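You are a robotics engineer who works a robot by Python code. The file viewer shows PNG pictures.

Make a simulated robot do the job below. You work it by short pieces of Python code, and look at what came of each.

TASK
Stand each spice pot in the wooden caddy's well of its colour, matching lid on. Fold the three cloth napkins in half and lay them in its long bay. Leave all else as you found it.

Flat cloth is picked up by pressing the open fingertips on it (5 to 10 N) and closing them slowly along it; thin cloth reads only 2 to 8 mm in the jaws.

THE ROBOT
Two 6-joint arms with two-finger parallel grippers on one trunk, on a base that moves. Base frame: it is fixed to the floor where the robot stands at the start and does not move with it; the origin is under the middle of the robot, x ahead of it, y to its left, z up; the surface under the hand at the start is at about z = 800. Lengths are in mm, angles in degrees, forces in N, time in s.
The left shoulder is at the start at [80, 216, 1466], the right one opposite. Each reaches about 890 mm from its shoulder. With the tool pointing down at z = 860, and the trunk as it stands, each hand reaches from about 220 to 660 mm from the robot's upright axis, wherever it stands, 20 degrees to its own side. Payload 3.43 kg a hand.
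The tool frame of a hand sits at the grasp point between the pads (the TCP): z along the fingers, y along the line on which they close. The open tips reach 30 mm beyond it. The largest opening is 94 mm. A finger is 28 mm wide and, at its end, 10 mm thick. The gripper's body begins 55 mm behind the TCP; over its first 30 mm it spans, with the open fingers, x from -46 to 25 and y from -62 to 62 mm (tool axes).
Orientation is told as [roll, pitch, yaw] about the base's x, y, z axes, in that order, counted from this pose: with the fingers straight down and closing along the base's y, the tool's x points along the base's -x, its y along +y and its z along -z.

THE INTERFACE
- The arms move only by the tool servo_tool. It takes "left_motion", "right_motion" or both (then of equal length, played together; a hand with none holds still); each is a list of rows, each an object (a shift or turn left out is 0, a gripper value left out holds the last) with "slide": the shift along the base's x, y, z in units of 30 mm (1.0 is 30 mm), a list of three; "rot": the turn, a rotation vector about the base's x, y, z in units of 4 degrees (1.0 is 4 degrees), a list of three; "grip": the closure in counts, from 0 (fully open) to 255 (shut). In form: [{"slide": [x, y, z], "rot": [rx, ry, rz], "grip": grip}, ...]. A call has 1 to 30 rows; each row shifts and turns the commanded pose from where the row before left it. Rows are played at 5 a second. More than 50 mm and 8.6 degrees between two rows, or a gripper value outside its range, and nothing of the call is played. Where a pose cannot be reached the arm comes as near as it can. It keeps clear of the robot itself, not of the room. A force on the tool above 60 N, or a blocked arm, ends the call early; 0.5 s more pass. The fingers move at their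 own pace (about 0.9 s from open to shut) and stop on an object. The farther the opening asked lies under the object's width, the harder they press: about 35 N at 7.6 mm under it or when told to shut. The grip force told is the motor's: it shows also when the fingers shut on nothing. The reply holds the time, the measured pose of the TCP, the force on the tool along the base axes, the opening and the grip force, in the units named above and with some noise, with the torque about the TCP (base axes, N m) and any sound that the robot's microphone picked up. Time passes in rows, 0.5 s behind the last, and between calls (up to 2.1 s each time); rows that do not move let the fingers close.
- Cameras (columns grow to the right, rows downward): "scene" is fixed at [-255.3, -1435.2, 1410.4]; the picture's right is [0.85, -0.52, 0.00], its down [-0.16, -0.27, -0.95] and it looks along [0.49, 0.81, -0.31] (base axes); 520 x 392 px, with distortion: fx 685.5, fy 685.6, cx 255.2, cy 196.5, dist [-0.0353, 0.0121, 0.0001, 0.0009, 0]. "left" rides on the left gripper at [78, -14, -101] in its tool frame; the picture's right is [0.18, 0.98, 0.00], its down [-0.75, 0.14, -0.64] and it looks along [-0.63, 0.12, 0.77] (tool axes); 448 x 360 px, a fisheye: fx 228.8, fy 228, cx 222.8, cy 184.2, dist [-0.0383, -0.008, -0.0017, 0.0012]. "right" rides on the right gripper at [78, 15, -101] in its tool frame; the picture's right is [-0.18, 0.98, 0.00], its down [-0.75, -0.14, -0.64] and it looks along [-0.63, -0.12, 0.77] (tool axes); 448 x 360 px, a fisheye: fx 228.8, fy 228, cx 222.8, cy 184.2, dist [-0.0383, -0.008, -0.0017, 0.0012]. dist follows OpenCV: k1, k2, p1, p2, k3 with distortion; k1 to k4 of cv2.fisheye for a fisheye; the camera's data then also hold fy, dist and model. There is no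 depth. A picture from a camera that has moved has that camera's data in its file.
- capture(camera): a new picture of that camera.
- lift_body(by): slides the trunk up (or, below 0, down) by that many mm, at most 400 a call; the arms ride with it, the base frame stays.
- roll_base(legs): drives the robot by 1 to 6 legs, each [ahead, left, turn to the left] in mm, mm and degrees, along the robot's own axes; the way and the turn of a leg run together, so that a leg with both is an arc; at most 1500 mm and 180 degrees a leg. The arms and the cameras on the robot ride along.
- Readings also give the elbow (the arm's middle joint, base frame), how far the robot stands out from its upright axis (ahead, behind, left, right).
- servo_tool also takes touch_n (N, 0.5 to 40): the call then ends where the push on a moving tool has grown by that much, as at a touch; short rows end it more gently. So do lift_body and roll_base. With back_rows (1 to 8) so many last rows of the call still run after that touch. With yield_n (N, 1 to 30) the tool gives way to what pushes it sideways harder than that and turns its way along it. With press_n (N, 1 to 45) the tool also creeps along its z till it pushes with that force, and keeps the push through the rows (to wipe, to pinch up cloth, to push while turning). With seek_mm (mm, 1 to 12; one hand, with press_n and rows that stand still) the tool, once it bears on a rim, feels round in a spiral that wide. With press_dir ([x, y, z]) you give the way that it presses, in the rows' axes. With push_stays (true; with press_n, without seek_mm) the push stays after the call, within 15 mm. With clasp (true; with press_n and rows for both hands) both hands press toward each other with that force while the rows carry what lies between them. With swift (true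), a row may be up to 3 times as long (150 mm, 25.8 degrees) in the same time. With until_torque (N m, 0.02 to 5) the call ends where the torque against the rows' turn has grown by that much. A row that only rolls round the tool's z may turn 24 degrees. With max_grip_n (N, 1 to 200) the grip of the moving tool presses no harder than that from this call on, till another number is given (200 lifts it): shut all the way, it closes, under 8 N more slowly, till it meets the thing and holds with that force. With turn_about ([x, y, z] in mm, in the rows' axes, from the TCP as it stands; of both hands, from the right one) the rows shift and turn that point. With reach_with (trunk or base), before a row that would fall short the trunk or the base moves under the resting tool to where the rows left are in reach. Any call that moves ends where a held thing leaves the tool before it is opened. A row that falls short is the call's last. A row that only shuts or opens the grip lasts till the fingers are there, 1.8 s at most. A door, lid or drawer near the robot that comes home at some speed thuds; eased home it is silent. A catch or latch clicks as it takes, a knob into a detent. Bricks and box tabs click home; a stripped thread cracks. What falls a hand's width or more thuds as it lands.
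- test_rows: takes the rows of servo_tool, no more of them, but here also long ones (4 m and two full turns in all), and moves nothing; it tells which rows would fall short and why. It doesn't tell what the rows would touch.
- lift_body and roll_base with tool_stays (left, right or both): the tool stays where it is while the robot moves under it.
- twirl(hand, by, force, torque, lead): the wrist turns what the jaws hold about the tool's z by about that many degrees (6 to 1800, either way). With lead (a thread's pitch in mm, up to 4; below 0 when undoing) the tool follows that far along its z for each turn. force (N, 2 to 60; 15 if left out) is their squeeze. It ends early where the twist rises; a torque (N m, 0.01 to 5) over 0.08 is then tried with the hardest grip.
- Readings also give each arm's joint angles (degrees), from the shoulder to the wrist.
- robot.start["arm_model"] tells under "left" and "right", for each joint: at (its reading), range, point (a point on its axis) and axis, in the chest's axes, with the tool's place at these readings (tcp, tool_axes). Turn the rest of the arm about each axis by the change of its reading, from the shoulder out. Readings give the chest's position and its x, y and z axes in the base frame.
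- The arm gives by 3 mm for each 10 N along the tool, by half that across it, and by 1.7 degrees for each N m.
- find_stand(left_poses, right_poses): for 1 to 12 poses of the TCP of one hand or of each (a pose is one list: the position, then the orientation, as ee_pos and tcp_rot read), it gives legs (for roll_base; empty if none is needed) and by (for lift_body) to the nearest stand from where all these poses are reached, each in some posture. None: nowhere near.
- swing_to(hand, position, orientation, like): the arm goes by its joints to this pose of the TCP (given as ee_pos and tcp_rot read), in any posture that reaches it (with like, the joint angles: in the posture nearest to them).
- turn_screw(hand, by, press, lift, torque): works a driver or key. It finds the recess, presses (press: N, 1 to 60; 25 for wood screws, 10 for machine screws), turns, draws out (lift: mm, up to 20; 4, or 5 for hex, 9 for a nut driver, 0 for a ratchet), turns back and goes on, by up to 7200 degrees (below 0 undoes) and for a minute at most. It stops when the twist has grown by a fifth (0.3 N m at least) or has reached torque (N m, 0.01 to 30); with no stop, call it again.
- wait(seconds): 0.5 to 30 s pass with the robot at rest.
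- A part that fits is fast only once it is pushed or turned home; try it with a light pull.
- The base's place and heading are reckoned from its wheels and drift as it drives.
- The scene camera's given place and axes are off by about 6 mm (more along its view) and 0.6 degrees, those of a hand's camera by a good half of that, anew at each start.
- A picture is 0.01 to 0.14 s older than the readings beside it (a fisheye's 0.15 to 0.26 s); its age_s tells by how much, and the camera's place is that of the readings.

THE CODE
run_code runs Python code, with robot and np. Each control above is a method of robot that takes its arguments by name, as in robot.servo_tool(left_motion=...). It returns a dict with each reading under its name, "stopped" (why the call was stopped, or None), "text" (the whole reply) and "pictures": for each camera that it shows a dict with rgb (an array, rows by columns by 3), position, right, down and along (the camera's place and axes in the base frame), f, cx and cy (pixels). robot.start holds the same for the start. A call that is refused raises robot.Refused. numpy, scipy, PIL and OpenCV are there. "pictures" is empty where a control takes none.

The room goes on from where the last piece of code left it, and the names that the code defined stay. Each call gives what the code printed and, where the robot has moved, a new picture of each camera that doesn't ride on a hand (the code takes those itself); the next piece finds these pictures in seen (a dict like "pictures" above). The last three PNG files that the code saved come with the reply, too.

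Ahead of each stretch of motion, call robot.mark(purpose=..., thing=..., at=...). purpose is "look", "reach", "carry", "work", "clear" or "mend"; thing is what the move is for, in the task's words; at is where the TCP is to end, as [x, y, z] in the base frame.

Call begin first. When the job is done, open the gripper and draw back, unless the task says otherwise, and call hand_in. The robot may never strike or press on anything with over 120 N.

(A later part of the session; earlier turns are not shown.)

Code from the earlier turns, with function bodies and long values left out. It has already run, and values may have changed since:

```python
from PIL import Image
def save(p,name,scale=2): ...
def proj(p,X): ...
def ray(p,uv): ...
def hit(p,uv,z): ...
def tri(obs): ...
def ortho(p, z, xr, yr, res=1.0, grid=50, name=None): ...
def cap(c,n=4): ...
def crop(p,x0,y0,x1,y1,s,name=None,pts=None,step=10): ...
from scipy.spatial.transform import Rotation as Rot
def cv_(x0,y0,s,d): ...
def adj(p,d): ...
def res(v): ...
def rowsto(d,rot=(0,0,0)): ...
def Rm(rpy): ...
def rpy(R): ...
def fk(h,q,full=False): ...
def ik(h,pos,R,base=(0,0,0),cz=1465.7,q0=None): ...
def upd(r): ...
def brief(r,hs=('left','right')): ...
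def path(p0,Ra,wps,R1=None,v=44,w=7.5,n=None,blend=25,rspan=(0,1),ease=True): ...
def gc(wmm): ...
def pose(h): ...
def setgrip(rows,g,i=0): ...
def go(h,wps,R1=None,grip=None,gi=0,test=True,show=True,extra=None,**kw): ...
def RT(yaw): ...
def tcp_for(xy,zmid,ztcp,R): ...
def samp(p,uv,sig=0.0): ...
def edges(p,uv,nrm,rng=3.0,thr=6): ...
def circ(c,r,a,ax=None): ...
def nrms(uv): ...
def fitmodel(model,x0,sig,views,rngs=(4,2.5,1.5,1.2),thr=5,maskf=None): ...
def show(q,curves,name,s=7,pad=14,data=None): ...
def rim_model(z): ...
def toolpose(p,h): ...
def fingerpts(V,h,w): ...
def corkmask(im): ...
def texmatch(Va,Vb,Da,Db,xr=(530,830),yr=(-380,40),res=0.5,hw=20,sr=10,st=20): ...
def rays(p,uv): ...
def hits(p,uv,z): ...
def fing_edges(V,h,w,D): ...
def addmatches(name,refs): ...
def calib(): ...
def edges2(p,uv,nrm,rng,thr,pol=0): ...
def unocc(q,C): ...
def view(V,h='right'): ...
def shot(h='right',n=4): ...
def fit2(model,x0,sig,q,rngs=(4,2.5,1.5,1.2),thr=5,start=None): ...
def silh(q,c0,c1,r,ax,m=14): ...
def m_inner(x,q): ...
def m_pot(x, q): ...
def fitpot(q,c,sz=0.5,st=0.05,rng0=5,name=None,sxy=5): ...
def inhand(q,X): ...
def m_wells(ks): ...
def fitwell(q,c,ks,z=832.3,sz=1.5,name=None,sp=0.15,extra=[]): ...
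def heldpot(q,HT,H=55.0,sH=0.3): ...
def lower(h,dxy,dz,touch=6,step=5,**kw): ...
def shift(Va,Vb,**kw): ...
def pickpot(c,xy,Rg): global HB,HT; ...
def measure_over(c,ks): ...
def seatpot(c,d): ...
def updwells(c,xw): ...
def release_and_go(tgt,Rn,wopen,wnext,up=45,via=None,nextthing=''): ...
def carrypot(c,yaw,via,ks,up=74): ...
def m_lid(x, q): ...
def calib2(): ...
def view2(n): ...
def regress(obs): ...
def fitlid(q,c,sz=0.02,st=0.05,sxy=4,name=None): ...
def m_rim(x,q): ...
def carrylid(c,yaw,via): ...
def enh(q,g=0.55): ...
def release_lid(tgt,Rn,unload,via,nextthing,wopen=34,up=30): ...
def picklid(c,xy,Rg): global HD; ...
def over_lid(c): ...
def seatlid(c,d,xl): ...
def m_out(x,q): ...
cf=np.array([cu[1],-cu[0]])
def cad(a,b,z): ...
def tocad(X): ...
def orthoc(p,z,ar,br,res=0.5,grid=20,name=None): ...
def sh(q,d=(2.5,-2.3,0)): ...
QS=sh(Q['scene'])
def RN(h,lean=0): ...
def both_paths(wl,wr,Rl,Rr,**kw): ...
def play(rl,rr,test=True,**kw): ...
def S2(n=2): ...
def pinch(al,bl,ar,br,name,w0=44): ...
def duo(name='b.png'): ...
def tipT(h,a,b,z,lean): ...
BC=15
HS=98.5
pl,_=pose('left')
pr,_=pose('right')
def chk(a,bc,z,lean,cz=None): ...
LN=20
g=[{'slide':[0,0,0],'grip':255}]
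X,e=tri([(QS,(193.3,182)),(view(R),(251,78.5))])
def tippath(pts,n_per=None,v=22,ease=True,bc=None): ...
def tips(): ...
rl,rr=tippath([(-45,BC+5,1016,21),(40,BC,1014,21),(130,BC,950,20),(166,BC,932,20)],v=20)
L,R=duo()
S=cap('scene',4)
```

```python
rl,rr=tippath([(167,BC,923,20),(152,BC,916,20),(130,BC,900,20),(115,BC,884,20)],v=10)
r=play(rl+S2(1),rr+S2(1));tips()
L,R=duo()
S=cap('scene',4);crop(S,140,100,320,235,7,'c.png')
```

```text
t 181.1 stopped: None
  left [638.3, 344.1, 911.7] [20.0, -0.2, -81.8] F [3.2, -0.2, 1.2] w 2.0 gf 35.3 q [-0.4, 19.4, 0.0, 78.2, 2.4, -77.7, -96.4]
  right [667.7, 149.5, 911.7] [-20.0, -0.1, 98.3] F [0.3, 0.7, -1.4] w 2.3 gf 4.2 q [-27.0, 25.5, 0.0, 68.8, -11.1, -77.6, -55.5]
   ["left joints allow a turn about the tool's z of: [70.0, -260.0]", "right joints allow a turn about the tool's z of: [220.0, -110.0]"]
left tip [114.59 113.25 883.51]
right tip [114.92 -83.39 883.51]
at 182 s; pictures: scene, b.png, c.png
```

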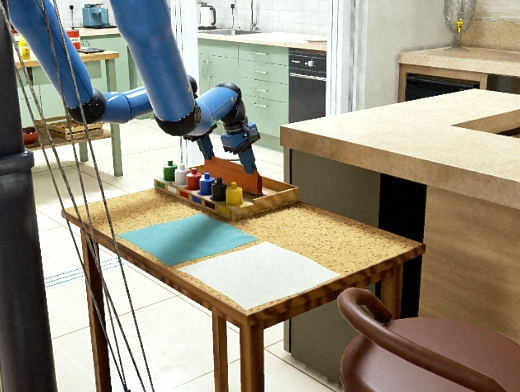

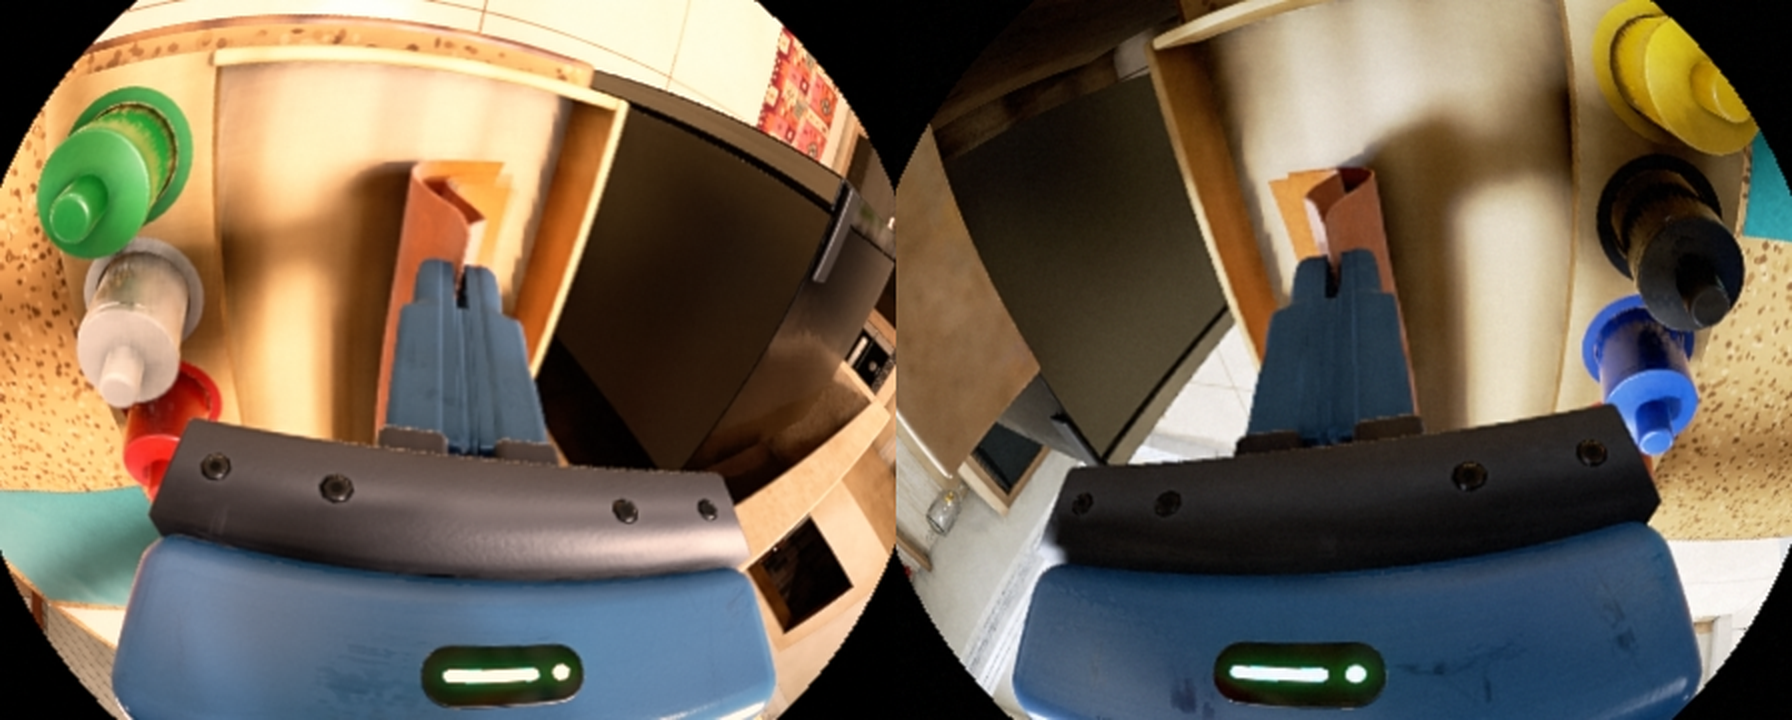

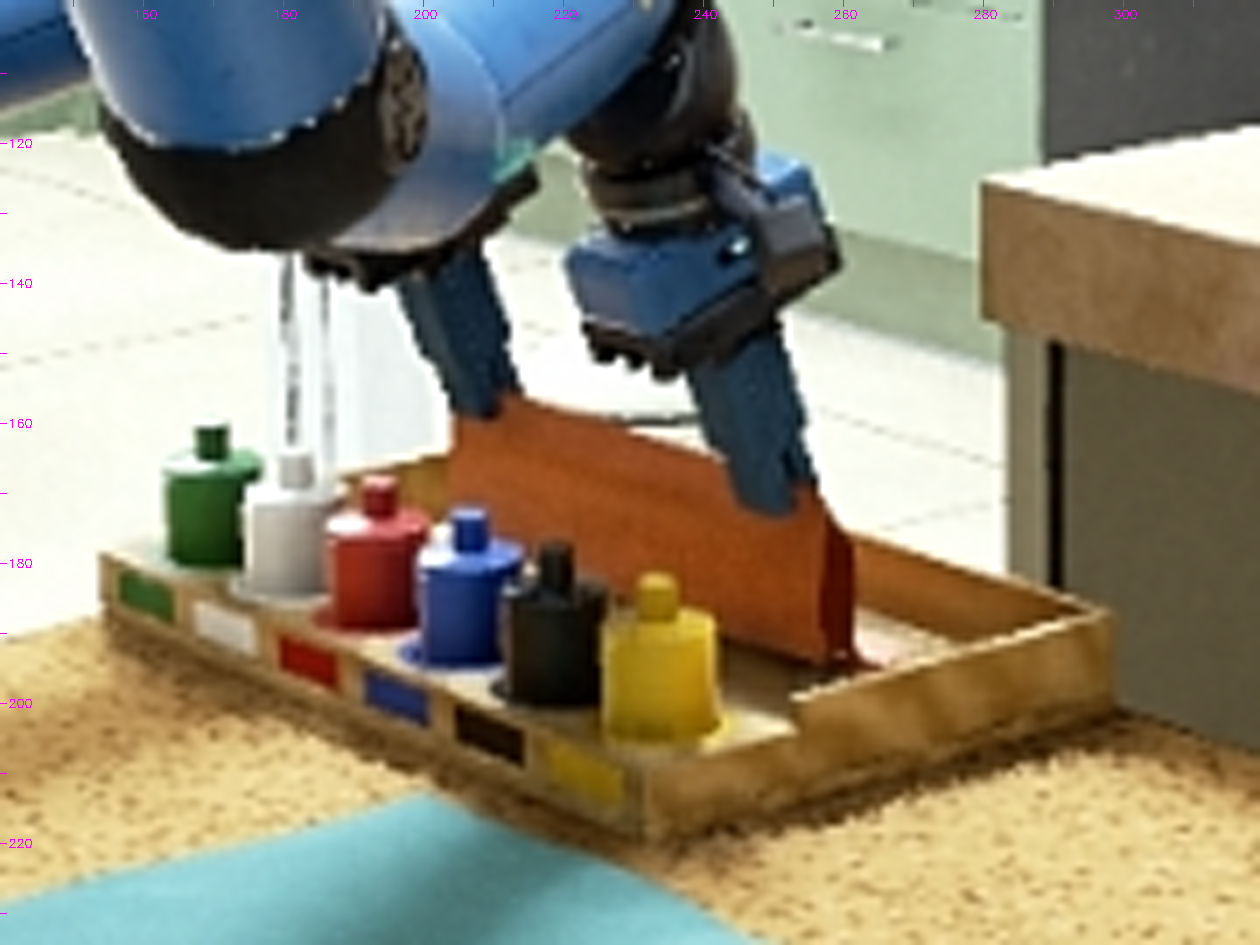

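```python
def baymap(L,R,z=814,name='a.png'):
    A=orthoc(enh(view(L,'left'),0.8),z,(0,220),(-20,200),0.33);B=orthoc(enh(view(R),0.6),z,(0,220),(-200,20),0.33)
    Image.fromarray(np.hstack([A,B])).save(name)
baymap(L,R)
```

```text
at 182 s; pictures: a.png
```

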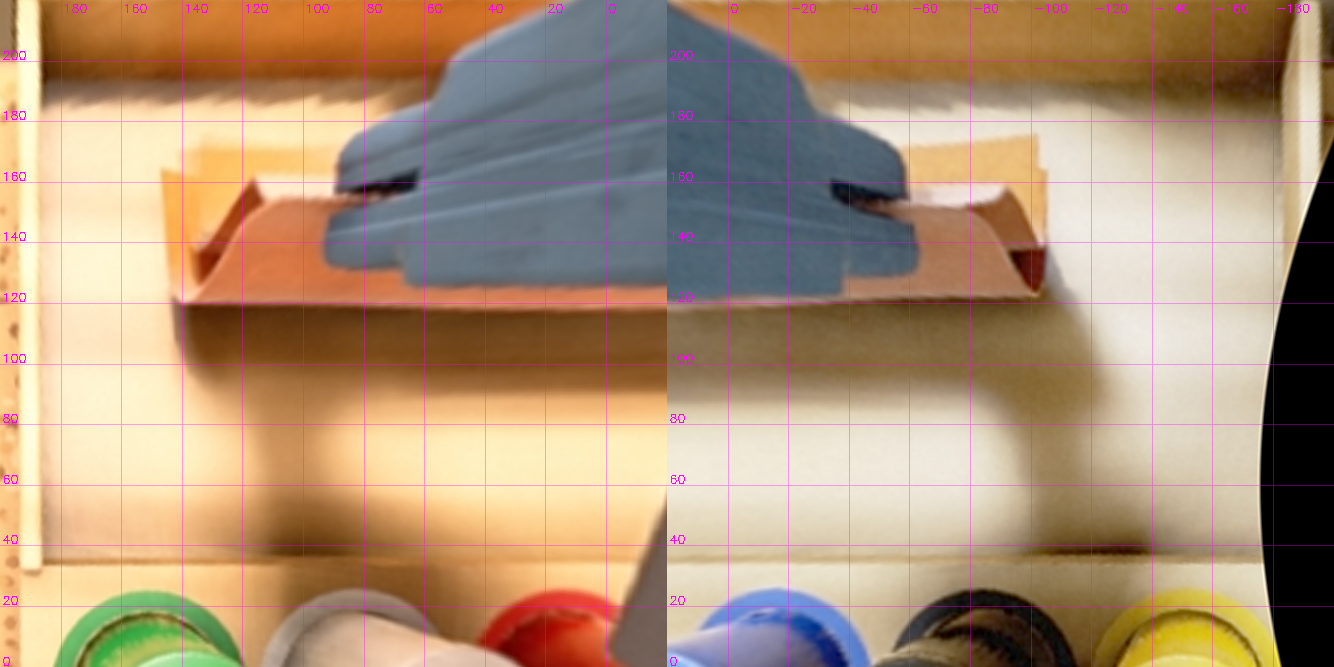

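```python
rl,rr=tippath([(92,BC,859,17),(74,BC,838,12),(65,BC,827,9)],v=12)
r=play(rl+S2(1),rr+S2(1));tips()
L0,R0_=duo('c.png')
robot.mark(purpose='clear',thing='peach cloth napkin',at=list(pose('right')[0]))
r=play([{'grip':gc(15)}],[{'grip':gc(15)}],test=False)
L,R=duo()
baymap(L,R)
```

```text
t 183.9 stopped: None
  left [594.5, 337.5, 856.8] [9.2, 0.3, -81.6] F [2.4, -3.6, 0.9] w 2.0 gf 34.7 q [-0.6, 18.6, 0.0, 71.3, 0.7, -80.7, -96.0]
  right [624.2, 142.7, 856.9] [-8.8, 0.0, 98.6] F [-0.6, 1.7, -0.2] w 2.3 gf 4.2 q [-27.3, 25.6, 0.0, 60.5, -4.9, -78.9, -55.7]
   ["left joints allow a turn about the tool's z of: [70.0, -260.0]", "right joints allow a turn about the tool's z of: [220.0, -110.0]"]
left tip [ 64.83 113.49 827.19]
right tip [ 65.22 -83.7  827.25]
t 184.6 stopped: None
  left [594.6, 337.8, 856.5] [9.2, 0.3, -81.6] F [1.8, -1.3, 0.5] w 14.9 gf 0.1 q [-0.5, 18.6, 0.0, 71.2, 0.7, -80.6, -96.0]
  right [624.4, 142.6, 856.4] [-8.7, 0.0, 98.6] F [-0.1, -1.5, -0.1] w 15.2 gf 0.1 q [-27.3, 25.7, 0.0, 60.4, -4.9, -78.8, -55.7]
   ["left joints allow a turn about the tool's z of: [70.0, -260.0]", "right joints allow a turn about the tool's z of: [220.0, -110.0]"]
at 185 s; pictures: scene, c.png, b.png, a.png
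```

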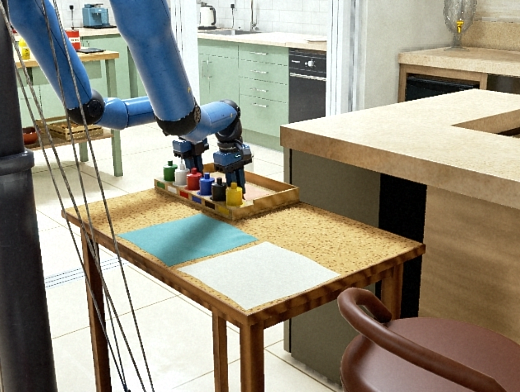

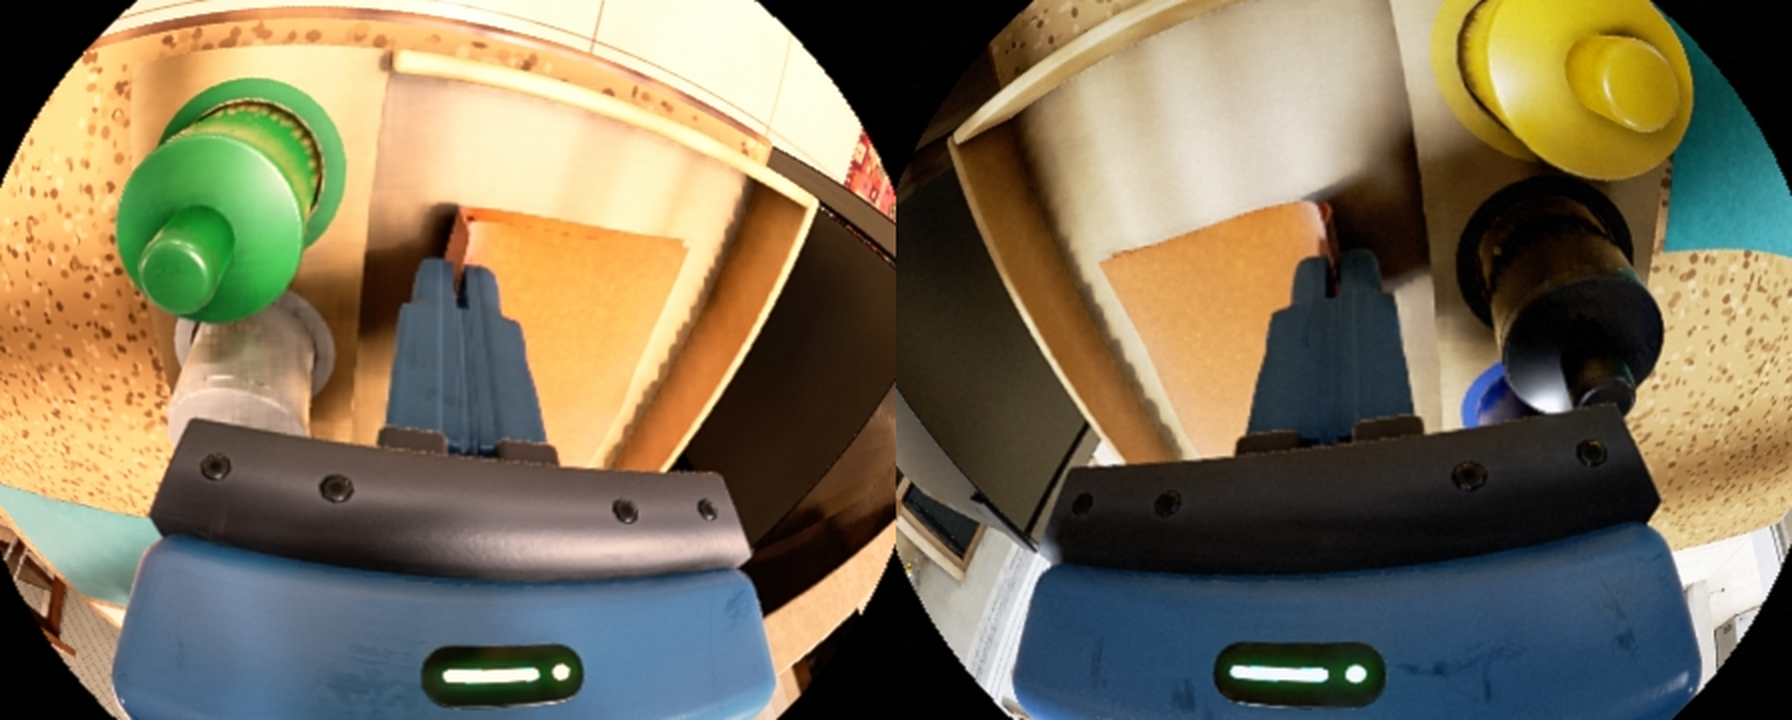

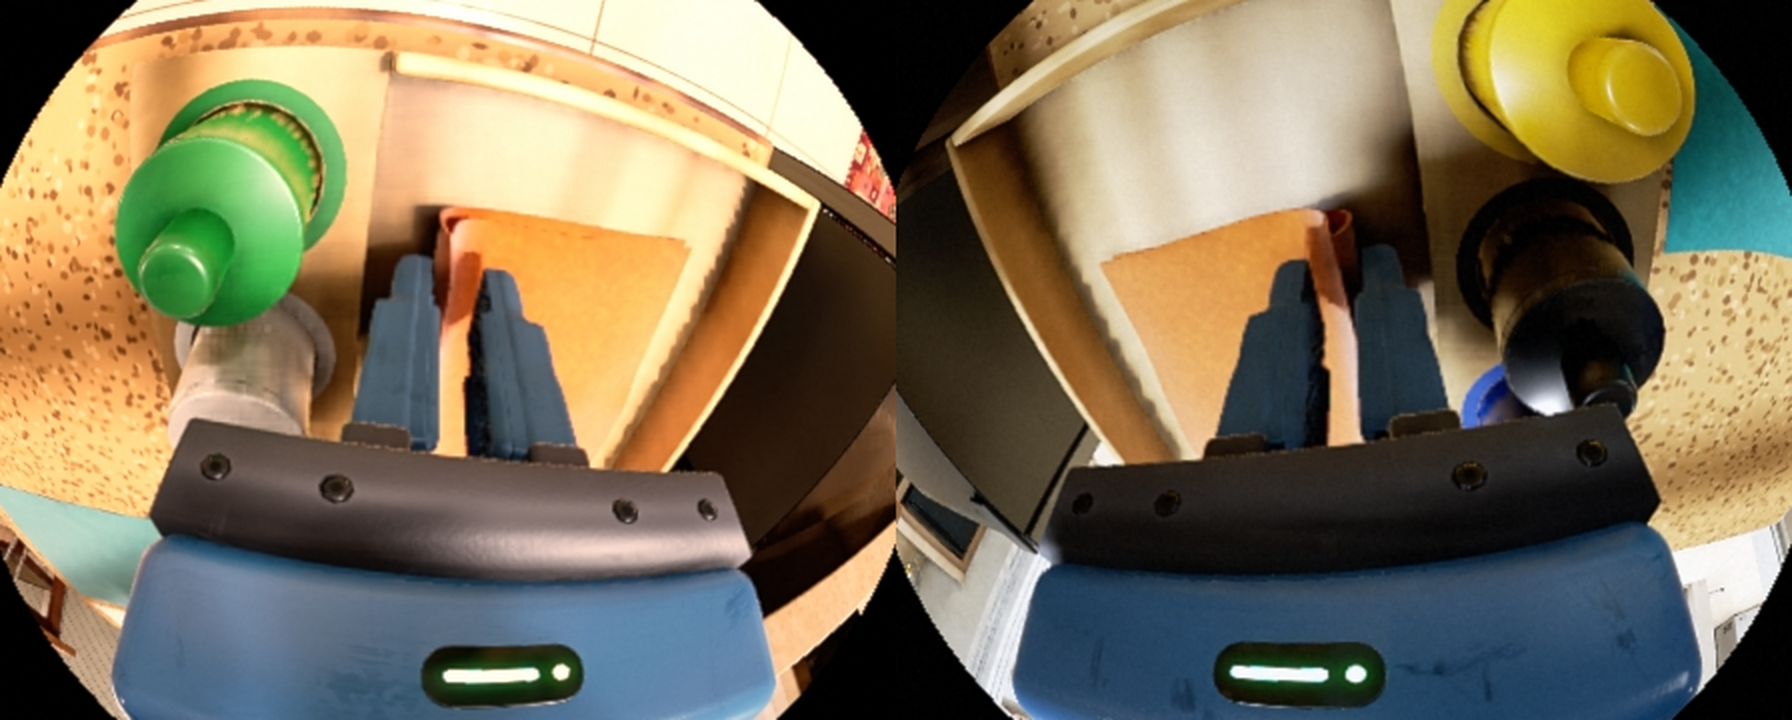

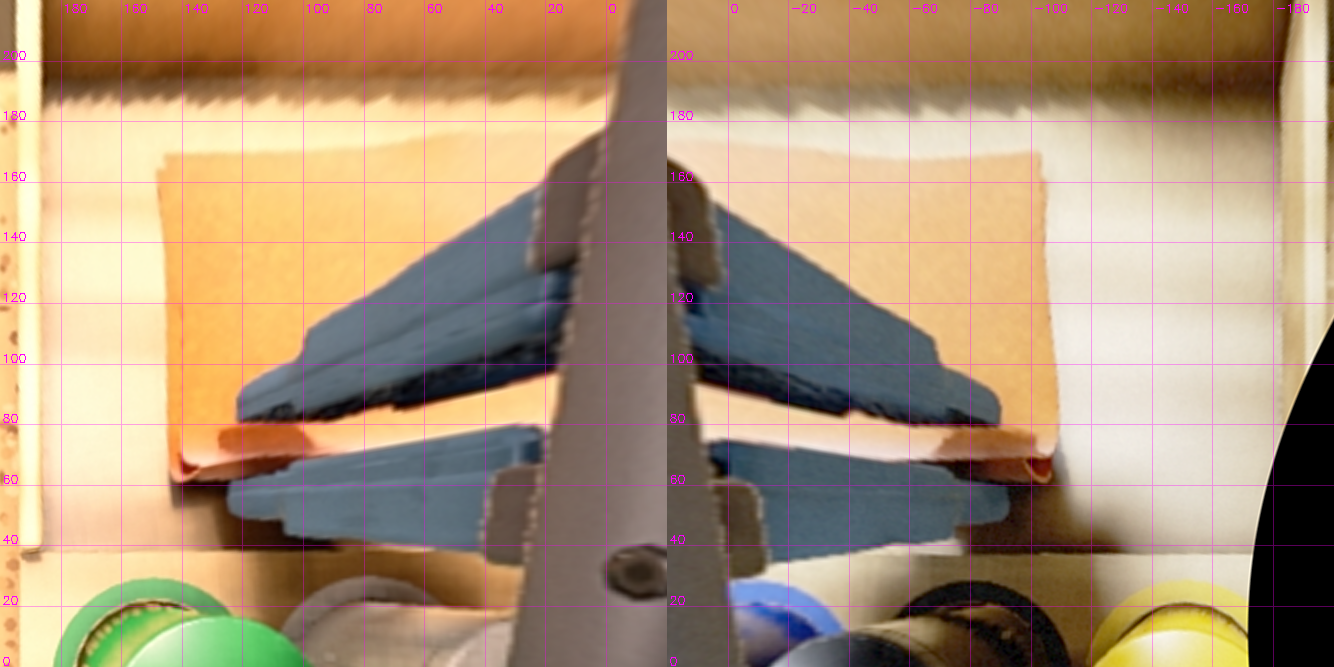

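```python
robot.mark(purpose='clear',thing='peach cloth napkin',at=list(tipT('right',55,BC-HS,925,5)))
rl,rr=tippath([(63,BC,850,6),(62,BC,890,5),(55,BC,925,5)],v=25)
r=play(rl+S2(1),rr+S2(1));tips()
L,R=duo()
baymap(L,R)
S=cap('scene',4);crop(S,140,140,320,235,7,'c.png')
```

```text
t 186.3 stopped: None
  left [586.8, 336.5, 955.5] [5.1, 0.1, -81.6] F [1.2, 0.5, -0.7] w 14.9 gf 0.1 q [-0.6, 20.3, 0.0, 86.8, 0.4, -102.0, -95.9]
  right [615.8, 141.8, 955.2] [-5.2, 0.2, 98.6] F [-0.6, -0.2, -0.5] w 15.2 gf 0.1 q [-27.2, 25.9, 0.0, 78.1, -3.1, -99.7, -57.2]
   ["left joints allow a turn about the tool's z of: [70.0, -260.0]", "right joints allow a turn about the tool's z of: [230.0, -110.0]"]
left tip [ 54.94 113.54 925.62]
right tip [ 54.91 -83.46 925.32]
at 186 s; pictures: scene, b.png, a.png, c.png
```

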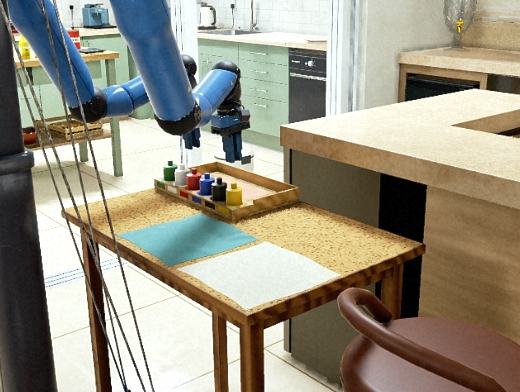

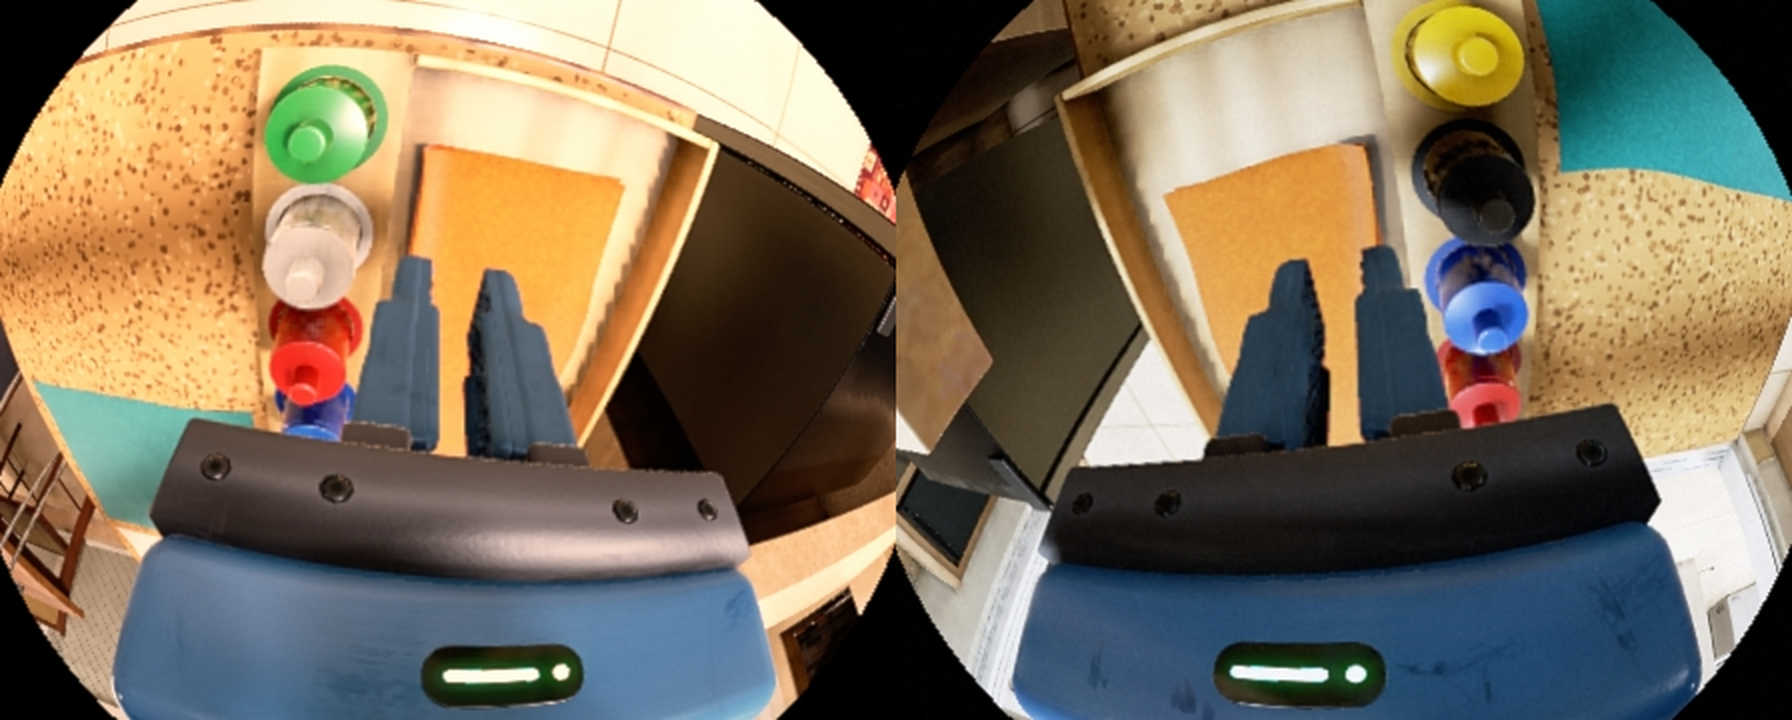

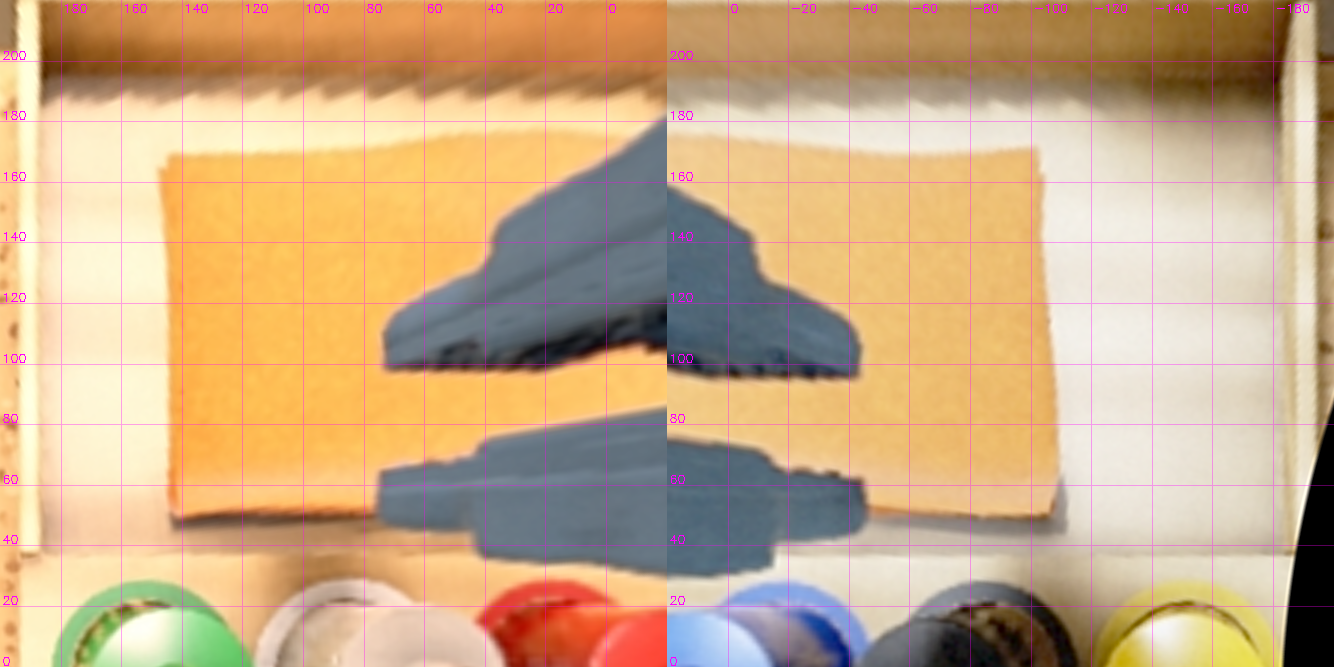

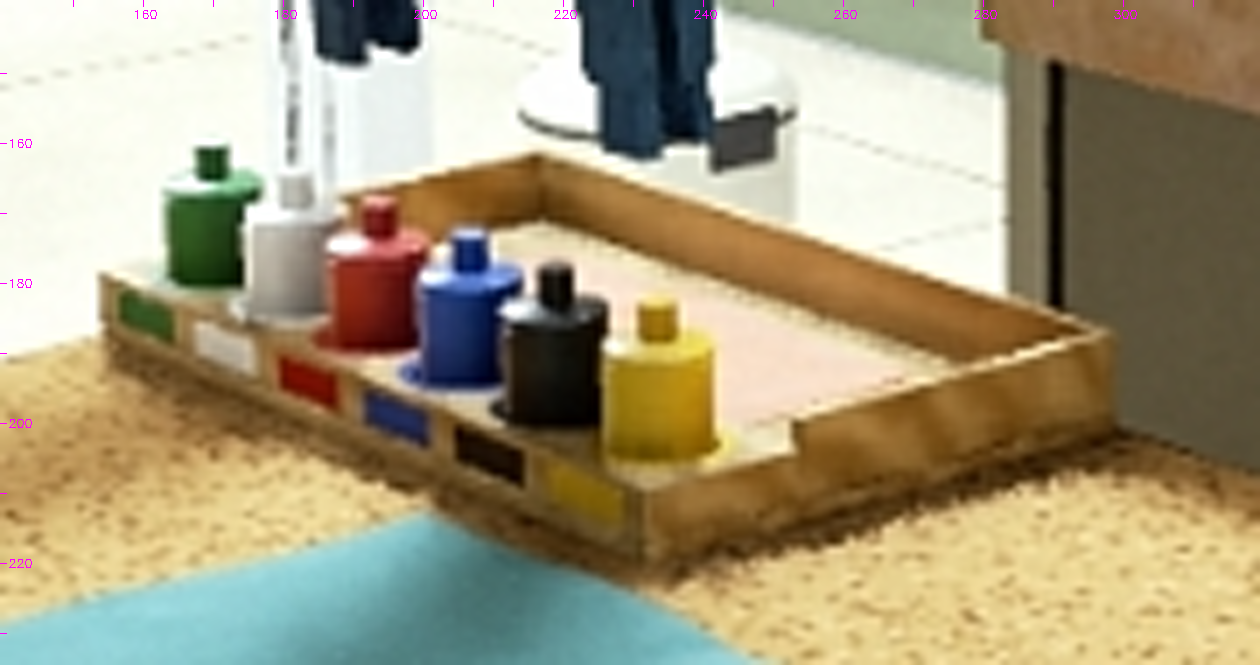

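```python
a,b=-185.5,-205
robot.mark(purpose='reach',thing='teal cloth napkin',at=list(cad(a,b-HS,832)))
rl,rr=tippath([(-45,-75,918,4),(-150,-180,880,1),(a,b,850,0)],v=42)
rl[1]['grip']=gc(44);rr[1]['grip']=gc(44)
r=play(rl+S2(),rr+S2());tips()
L,R=duo()
def napmap(L,R,b,name='a.png'):
    b=int(round(b/20)*20)
    A=orthoc(view(L,'left'),801.5,(-340,-30),(b-20,b+160),0.4);B=orthoc(view(R),801.5,(-340,-30),(b-160,b+20),0.4)
    Image.fromarray(np.hstack([A,B])).save(name)
napmap(L,R,b)
```

```text
t 189.0 stopped: None
  left [384.3, 83.9, 879.5] [-0.2, -0.1, -81.0] F [1.7, 0.8, 1.0] w 43.9 gf 0.0 q [-40.4, -7.9, 0.0, 108.2, 0.2, -100.3, -55.6]
  right [412.7, -110.6, 880.1] [-0.2, 0.0, 98.2] F [0.7, -1.0, -0.7] w 44.2 gf 0.0 q [-10.3, -22.9, 0.0, 120.4, -0.1, -97.3, -73.0]
   ["left joints allow a turn about the tool's z of: [110.0, -220.0]", "right joints allow a turn about the tool's z of: [240.0, -90.0]"]
left tip [-185.42 -106.48  849.5 ]
right tip [-185.86 -302.99  850.1 ]
at 189 s; pictures: scene, b.png, a.png
```

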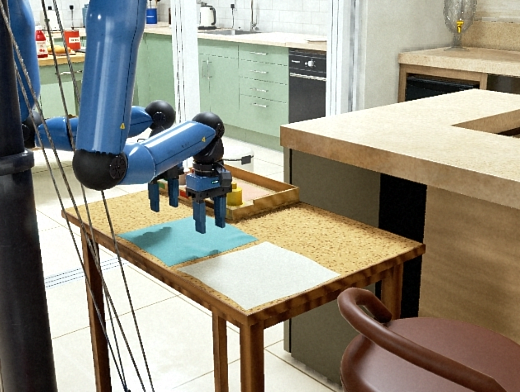

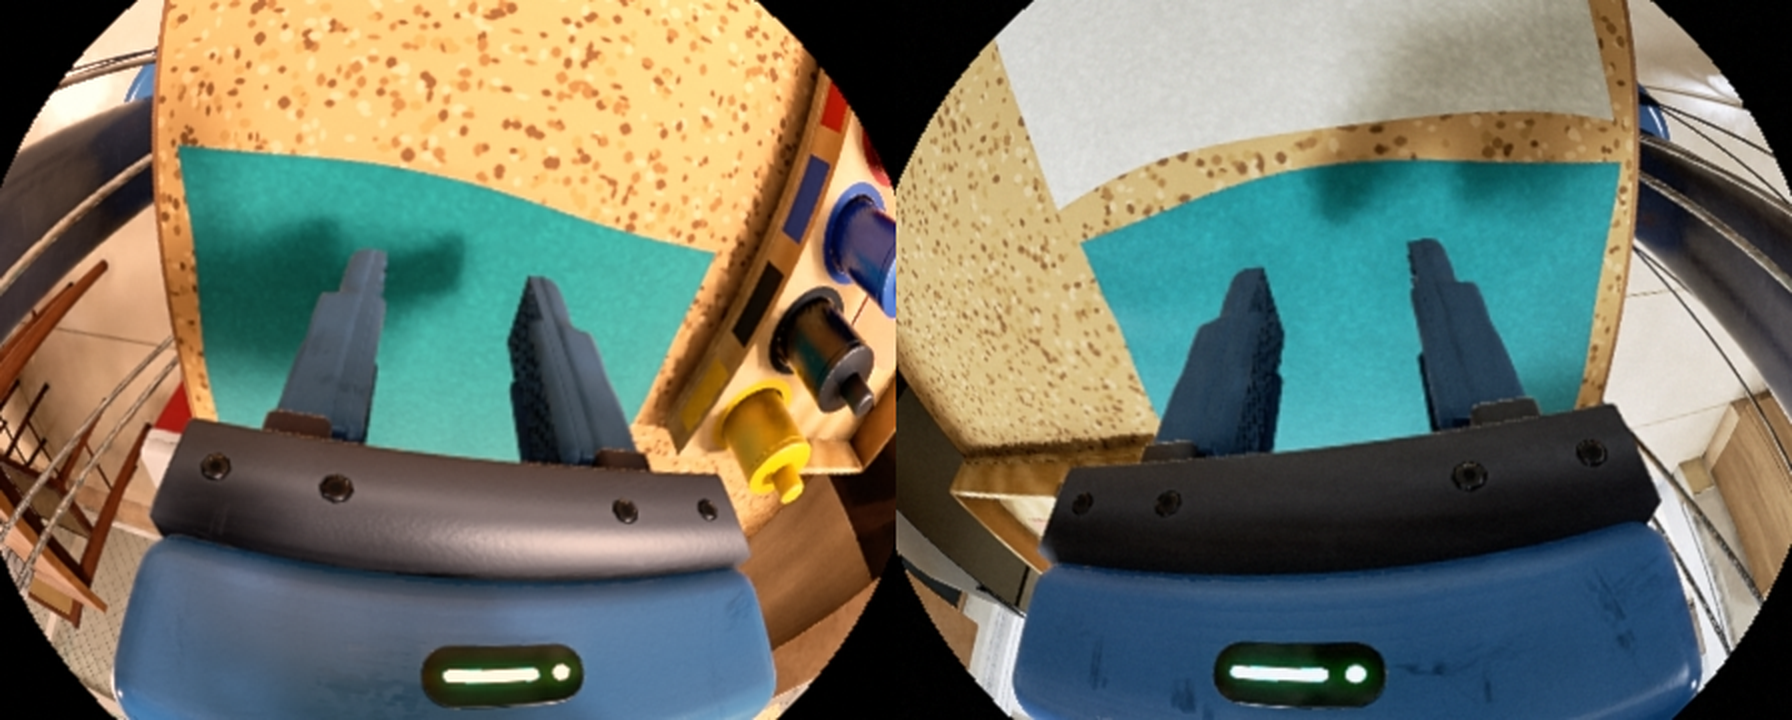

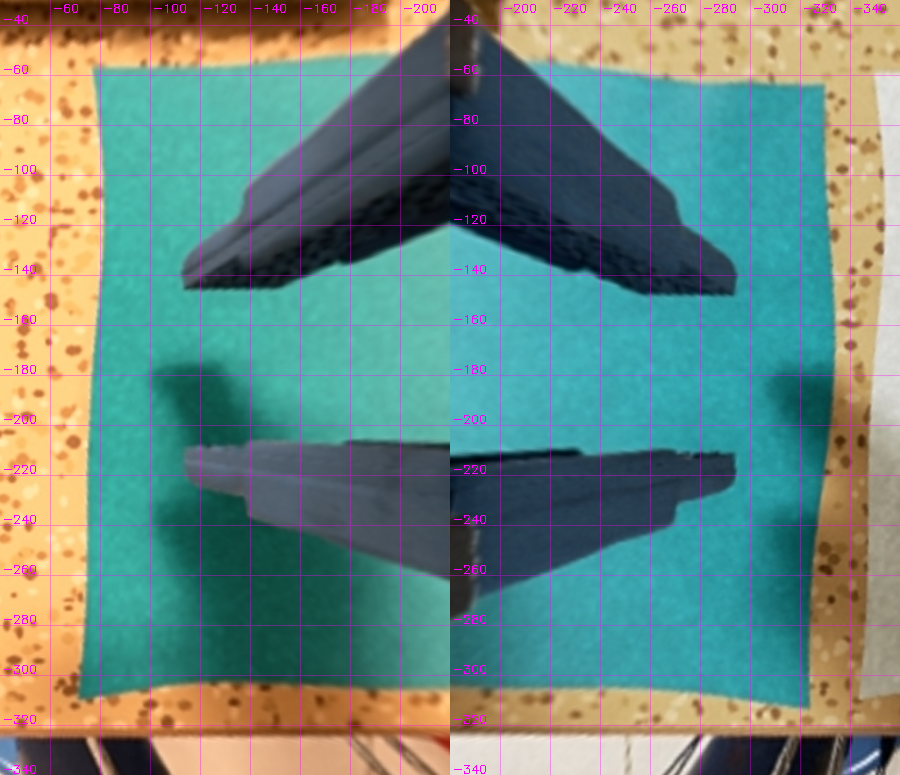

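```python
r=pinch(-184,-107.5,-187,-304.5,'teal')
L,R=duo();napmap(L,R,b)
```

```text
t 190.3 stopped: None
  left [385.9, 83.2, 835.1] [-0.1, -0.1, -81.6] F [-0.3, 1.5, 2.1] w 43.9 gf 0.1 q [-40.3, -7.6, 0.0, 99.9, 0.2, -92.3, -56.2]
  right [412.2, -112.8, 834.0] [0.0, 0.1, 98.8] F [-0.2, -1.4, -1.2] w 44.2 gf 0.1 q [-9.8, -22.6, 0.0, 111.9, -0.1, -89.3, -74.0]
   ["left joints allow a turn about the tool's z of: [110.0, -220.0]", "right joints allow a turn about the tool's z of: [240.0, -90.0]"]
t 199.2 stopped: None
  left [385.8, 82.4, 831.2] [0.1, 0.0, -81.7] F [-1.6, -0.3, 10.0] w 2.0 gf 35.4 q [-40.5, -7.4, 0.0, 98.9, 0.0, -91.5, -56.1]
  right [411.9, -112.5, 831.4] [0.1, -0.2, 98.7] F [0.3, 0.7, 7.3] w 3.0 gf 5.1 q [-9.5, -22.4, 0.0, 111.2, 0.2, -89.0, -74.2]
   ["left joints allow a turn about the tool's z of: [110.0, -220.0]", "right joints allow a turn about the tool's z of: [240.0, -90.0]"]
at 199 s; pictures: scene, b.png, a.png
```

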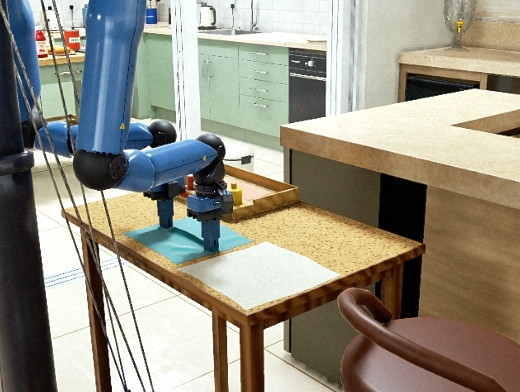

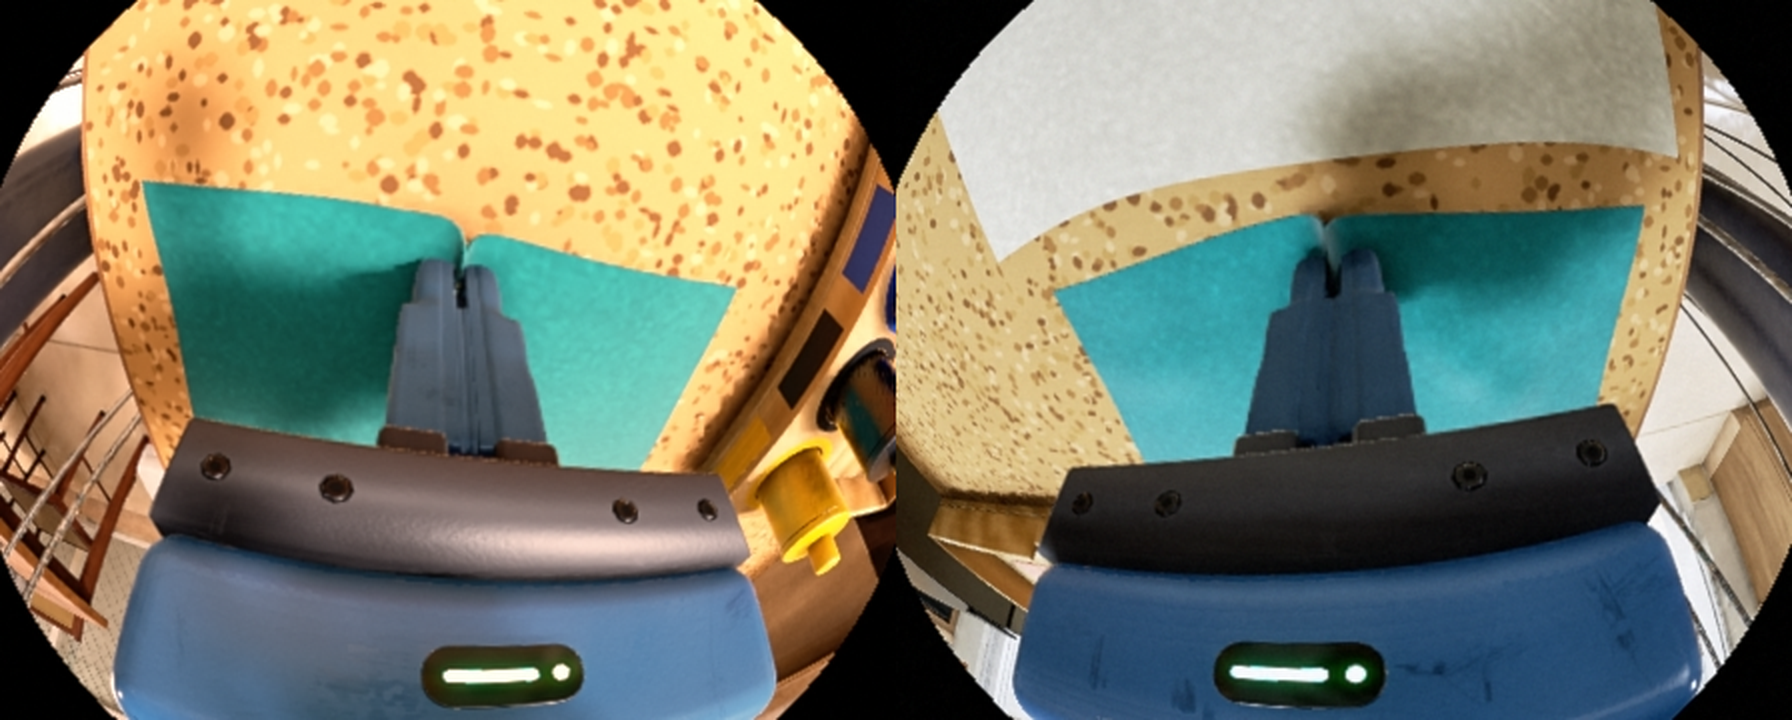

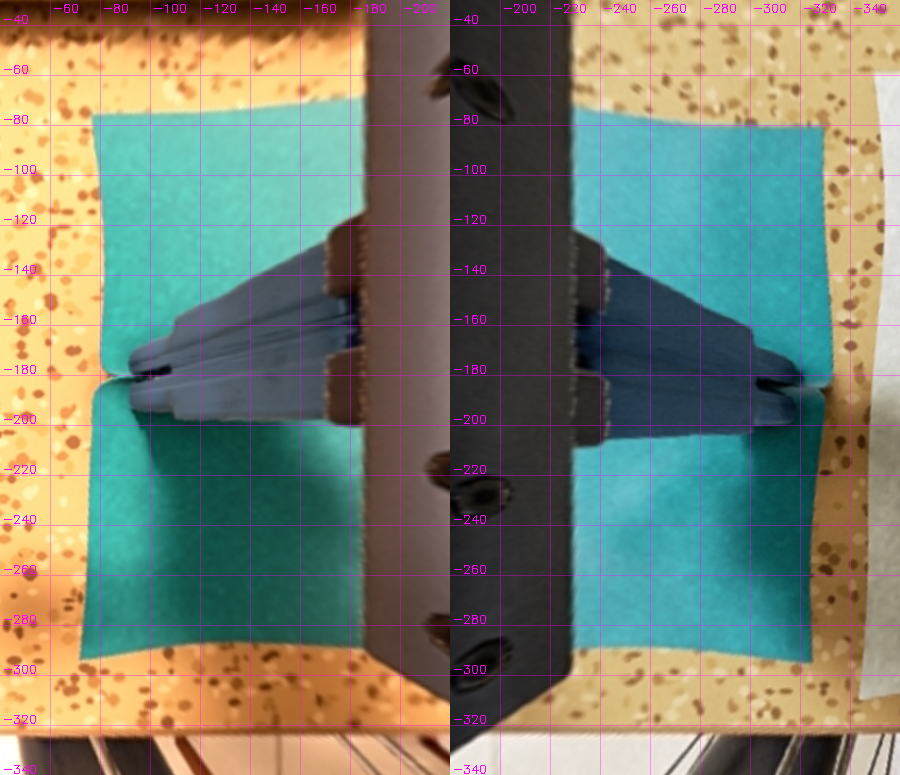

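```python
rl,rr=tippath([(-182,-204,880,7),(-150,-165,950,19),(-95,-95,1000,23),(-40,-30,1017,22),(40,BC-4,1015,21),(130,BC,953,20),(165,BC,936,20)],v=24)
print(len(rl))
t=robot.test_rows(left_motion=rl[:30],right_motion=rr[:30])['text'];print(t)
if t.startswith('every') and len(rl)<=29:
    robot.mark(purpose='carry',thing='teal cloth napkin',at=list(tipT('right',66,BC-HS,831,9)))
    r=play(rl+S2(1),rr+S2(1),test=False);tips()
    L,R=duo();baymap(L,R,818)
    S=cap('scene',4);crop(S,140,100,320,235,7,'c.png')
```

```text
28
every row is in reach
t 205.2 stopped: None
  left [688.5, 352.5, 961.3] [19.7, 0.0, -81.3] F [-0.5, -2.7, 0.4] w 1.7 gf 35.1 q [-1.1, 29.0, 0.0, 72.2, 1.7, -81.5, -95.1]
  right [717.5, 157.3, 960.4] [-20.0, 0.3, 98.5] F [-0.5, 0.7, -1.0] w 2.0 gf 35.0 q [-24.2, 33.9, 0.0, 63.7, -10.4, -80.4, -59.2]
   ["left joints allow a turn about the tool's z of: [70.0, -260.0]", "right joints allow a turn about the tool's z of: [230.0, -110.0]"]
left tip [165.33 114.33 933.06]
right tip [165.33 -83.2  932.21]
at 206 s; pictures: scene, b.png, a.png, c.png
```

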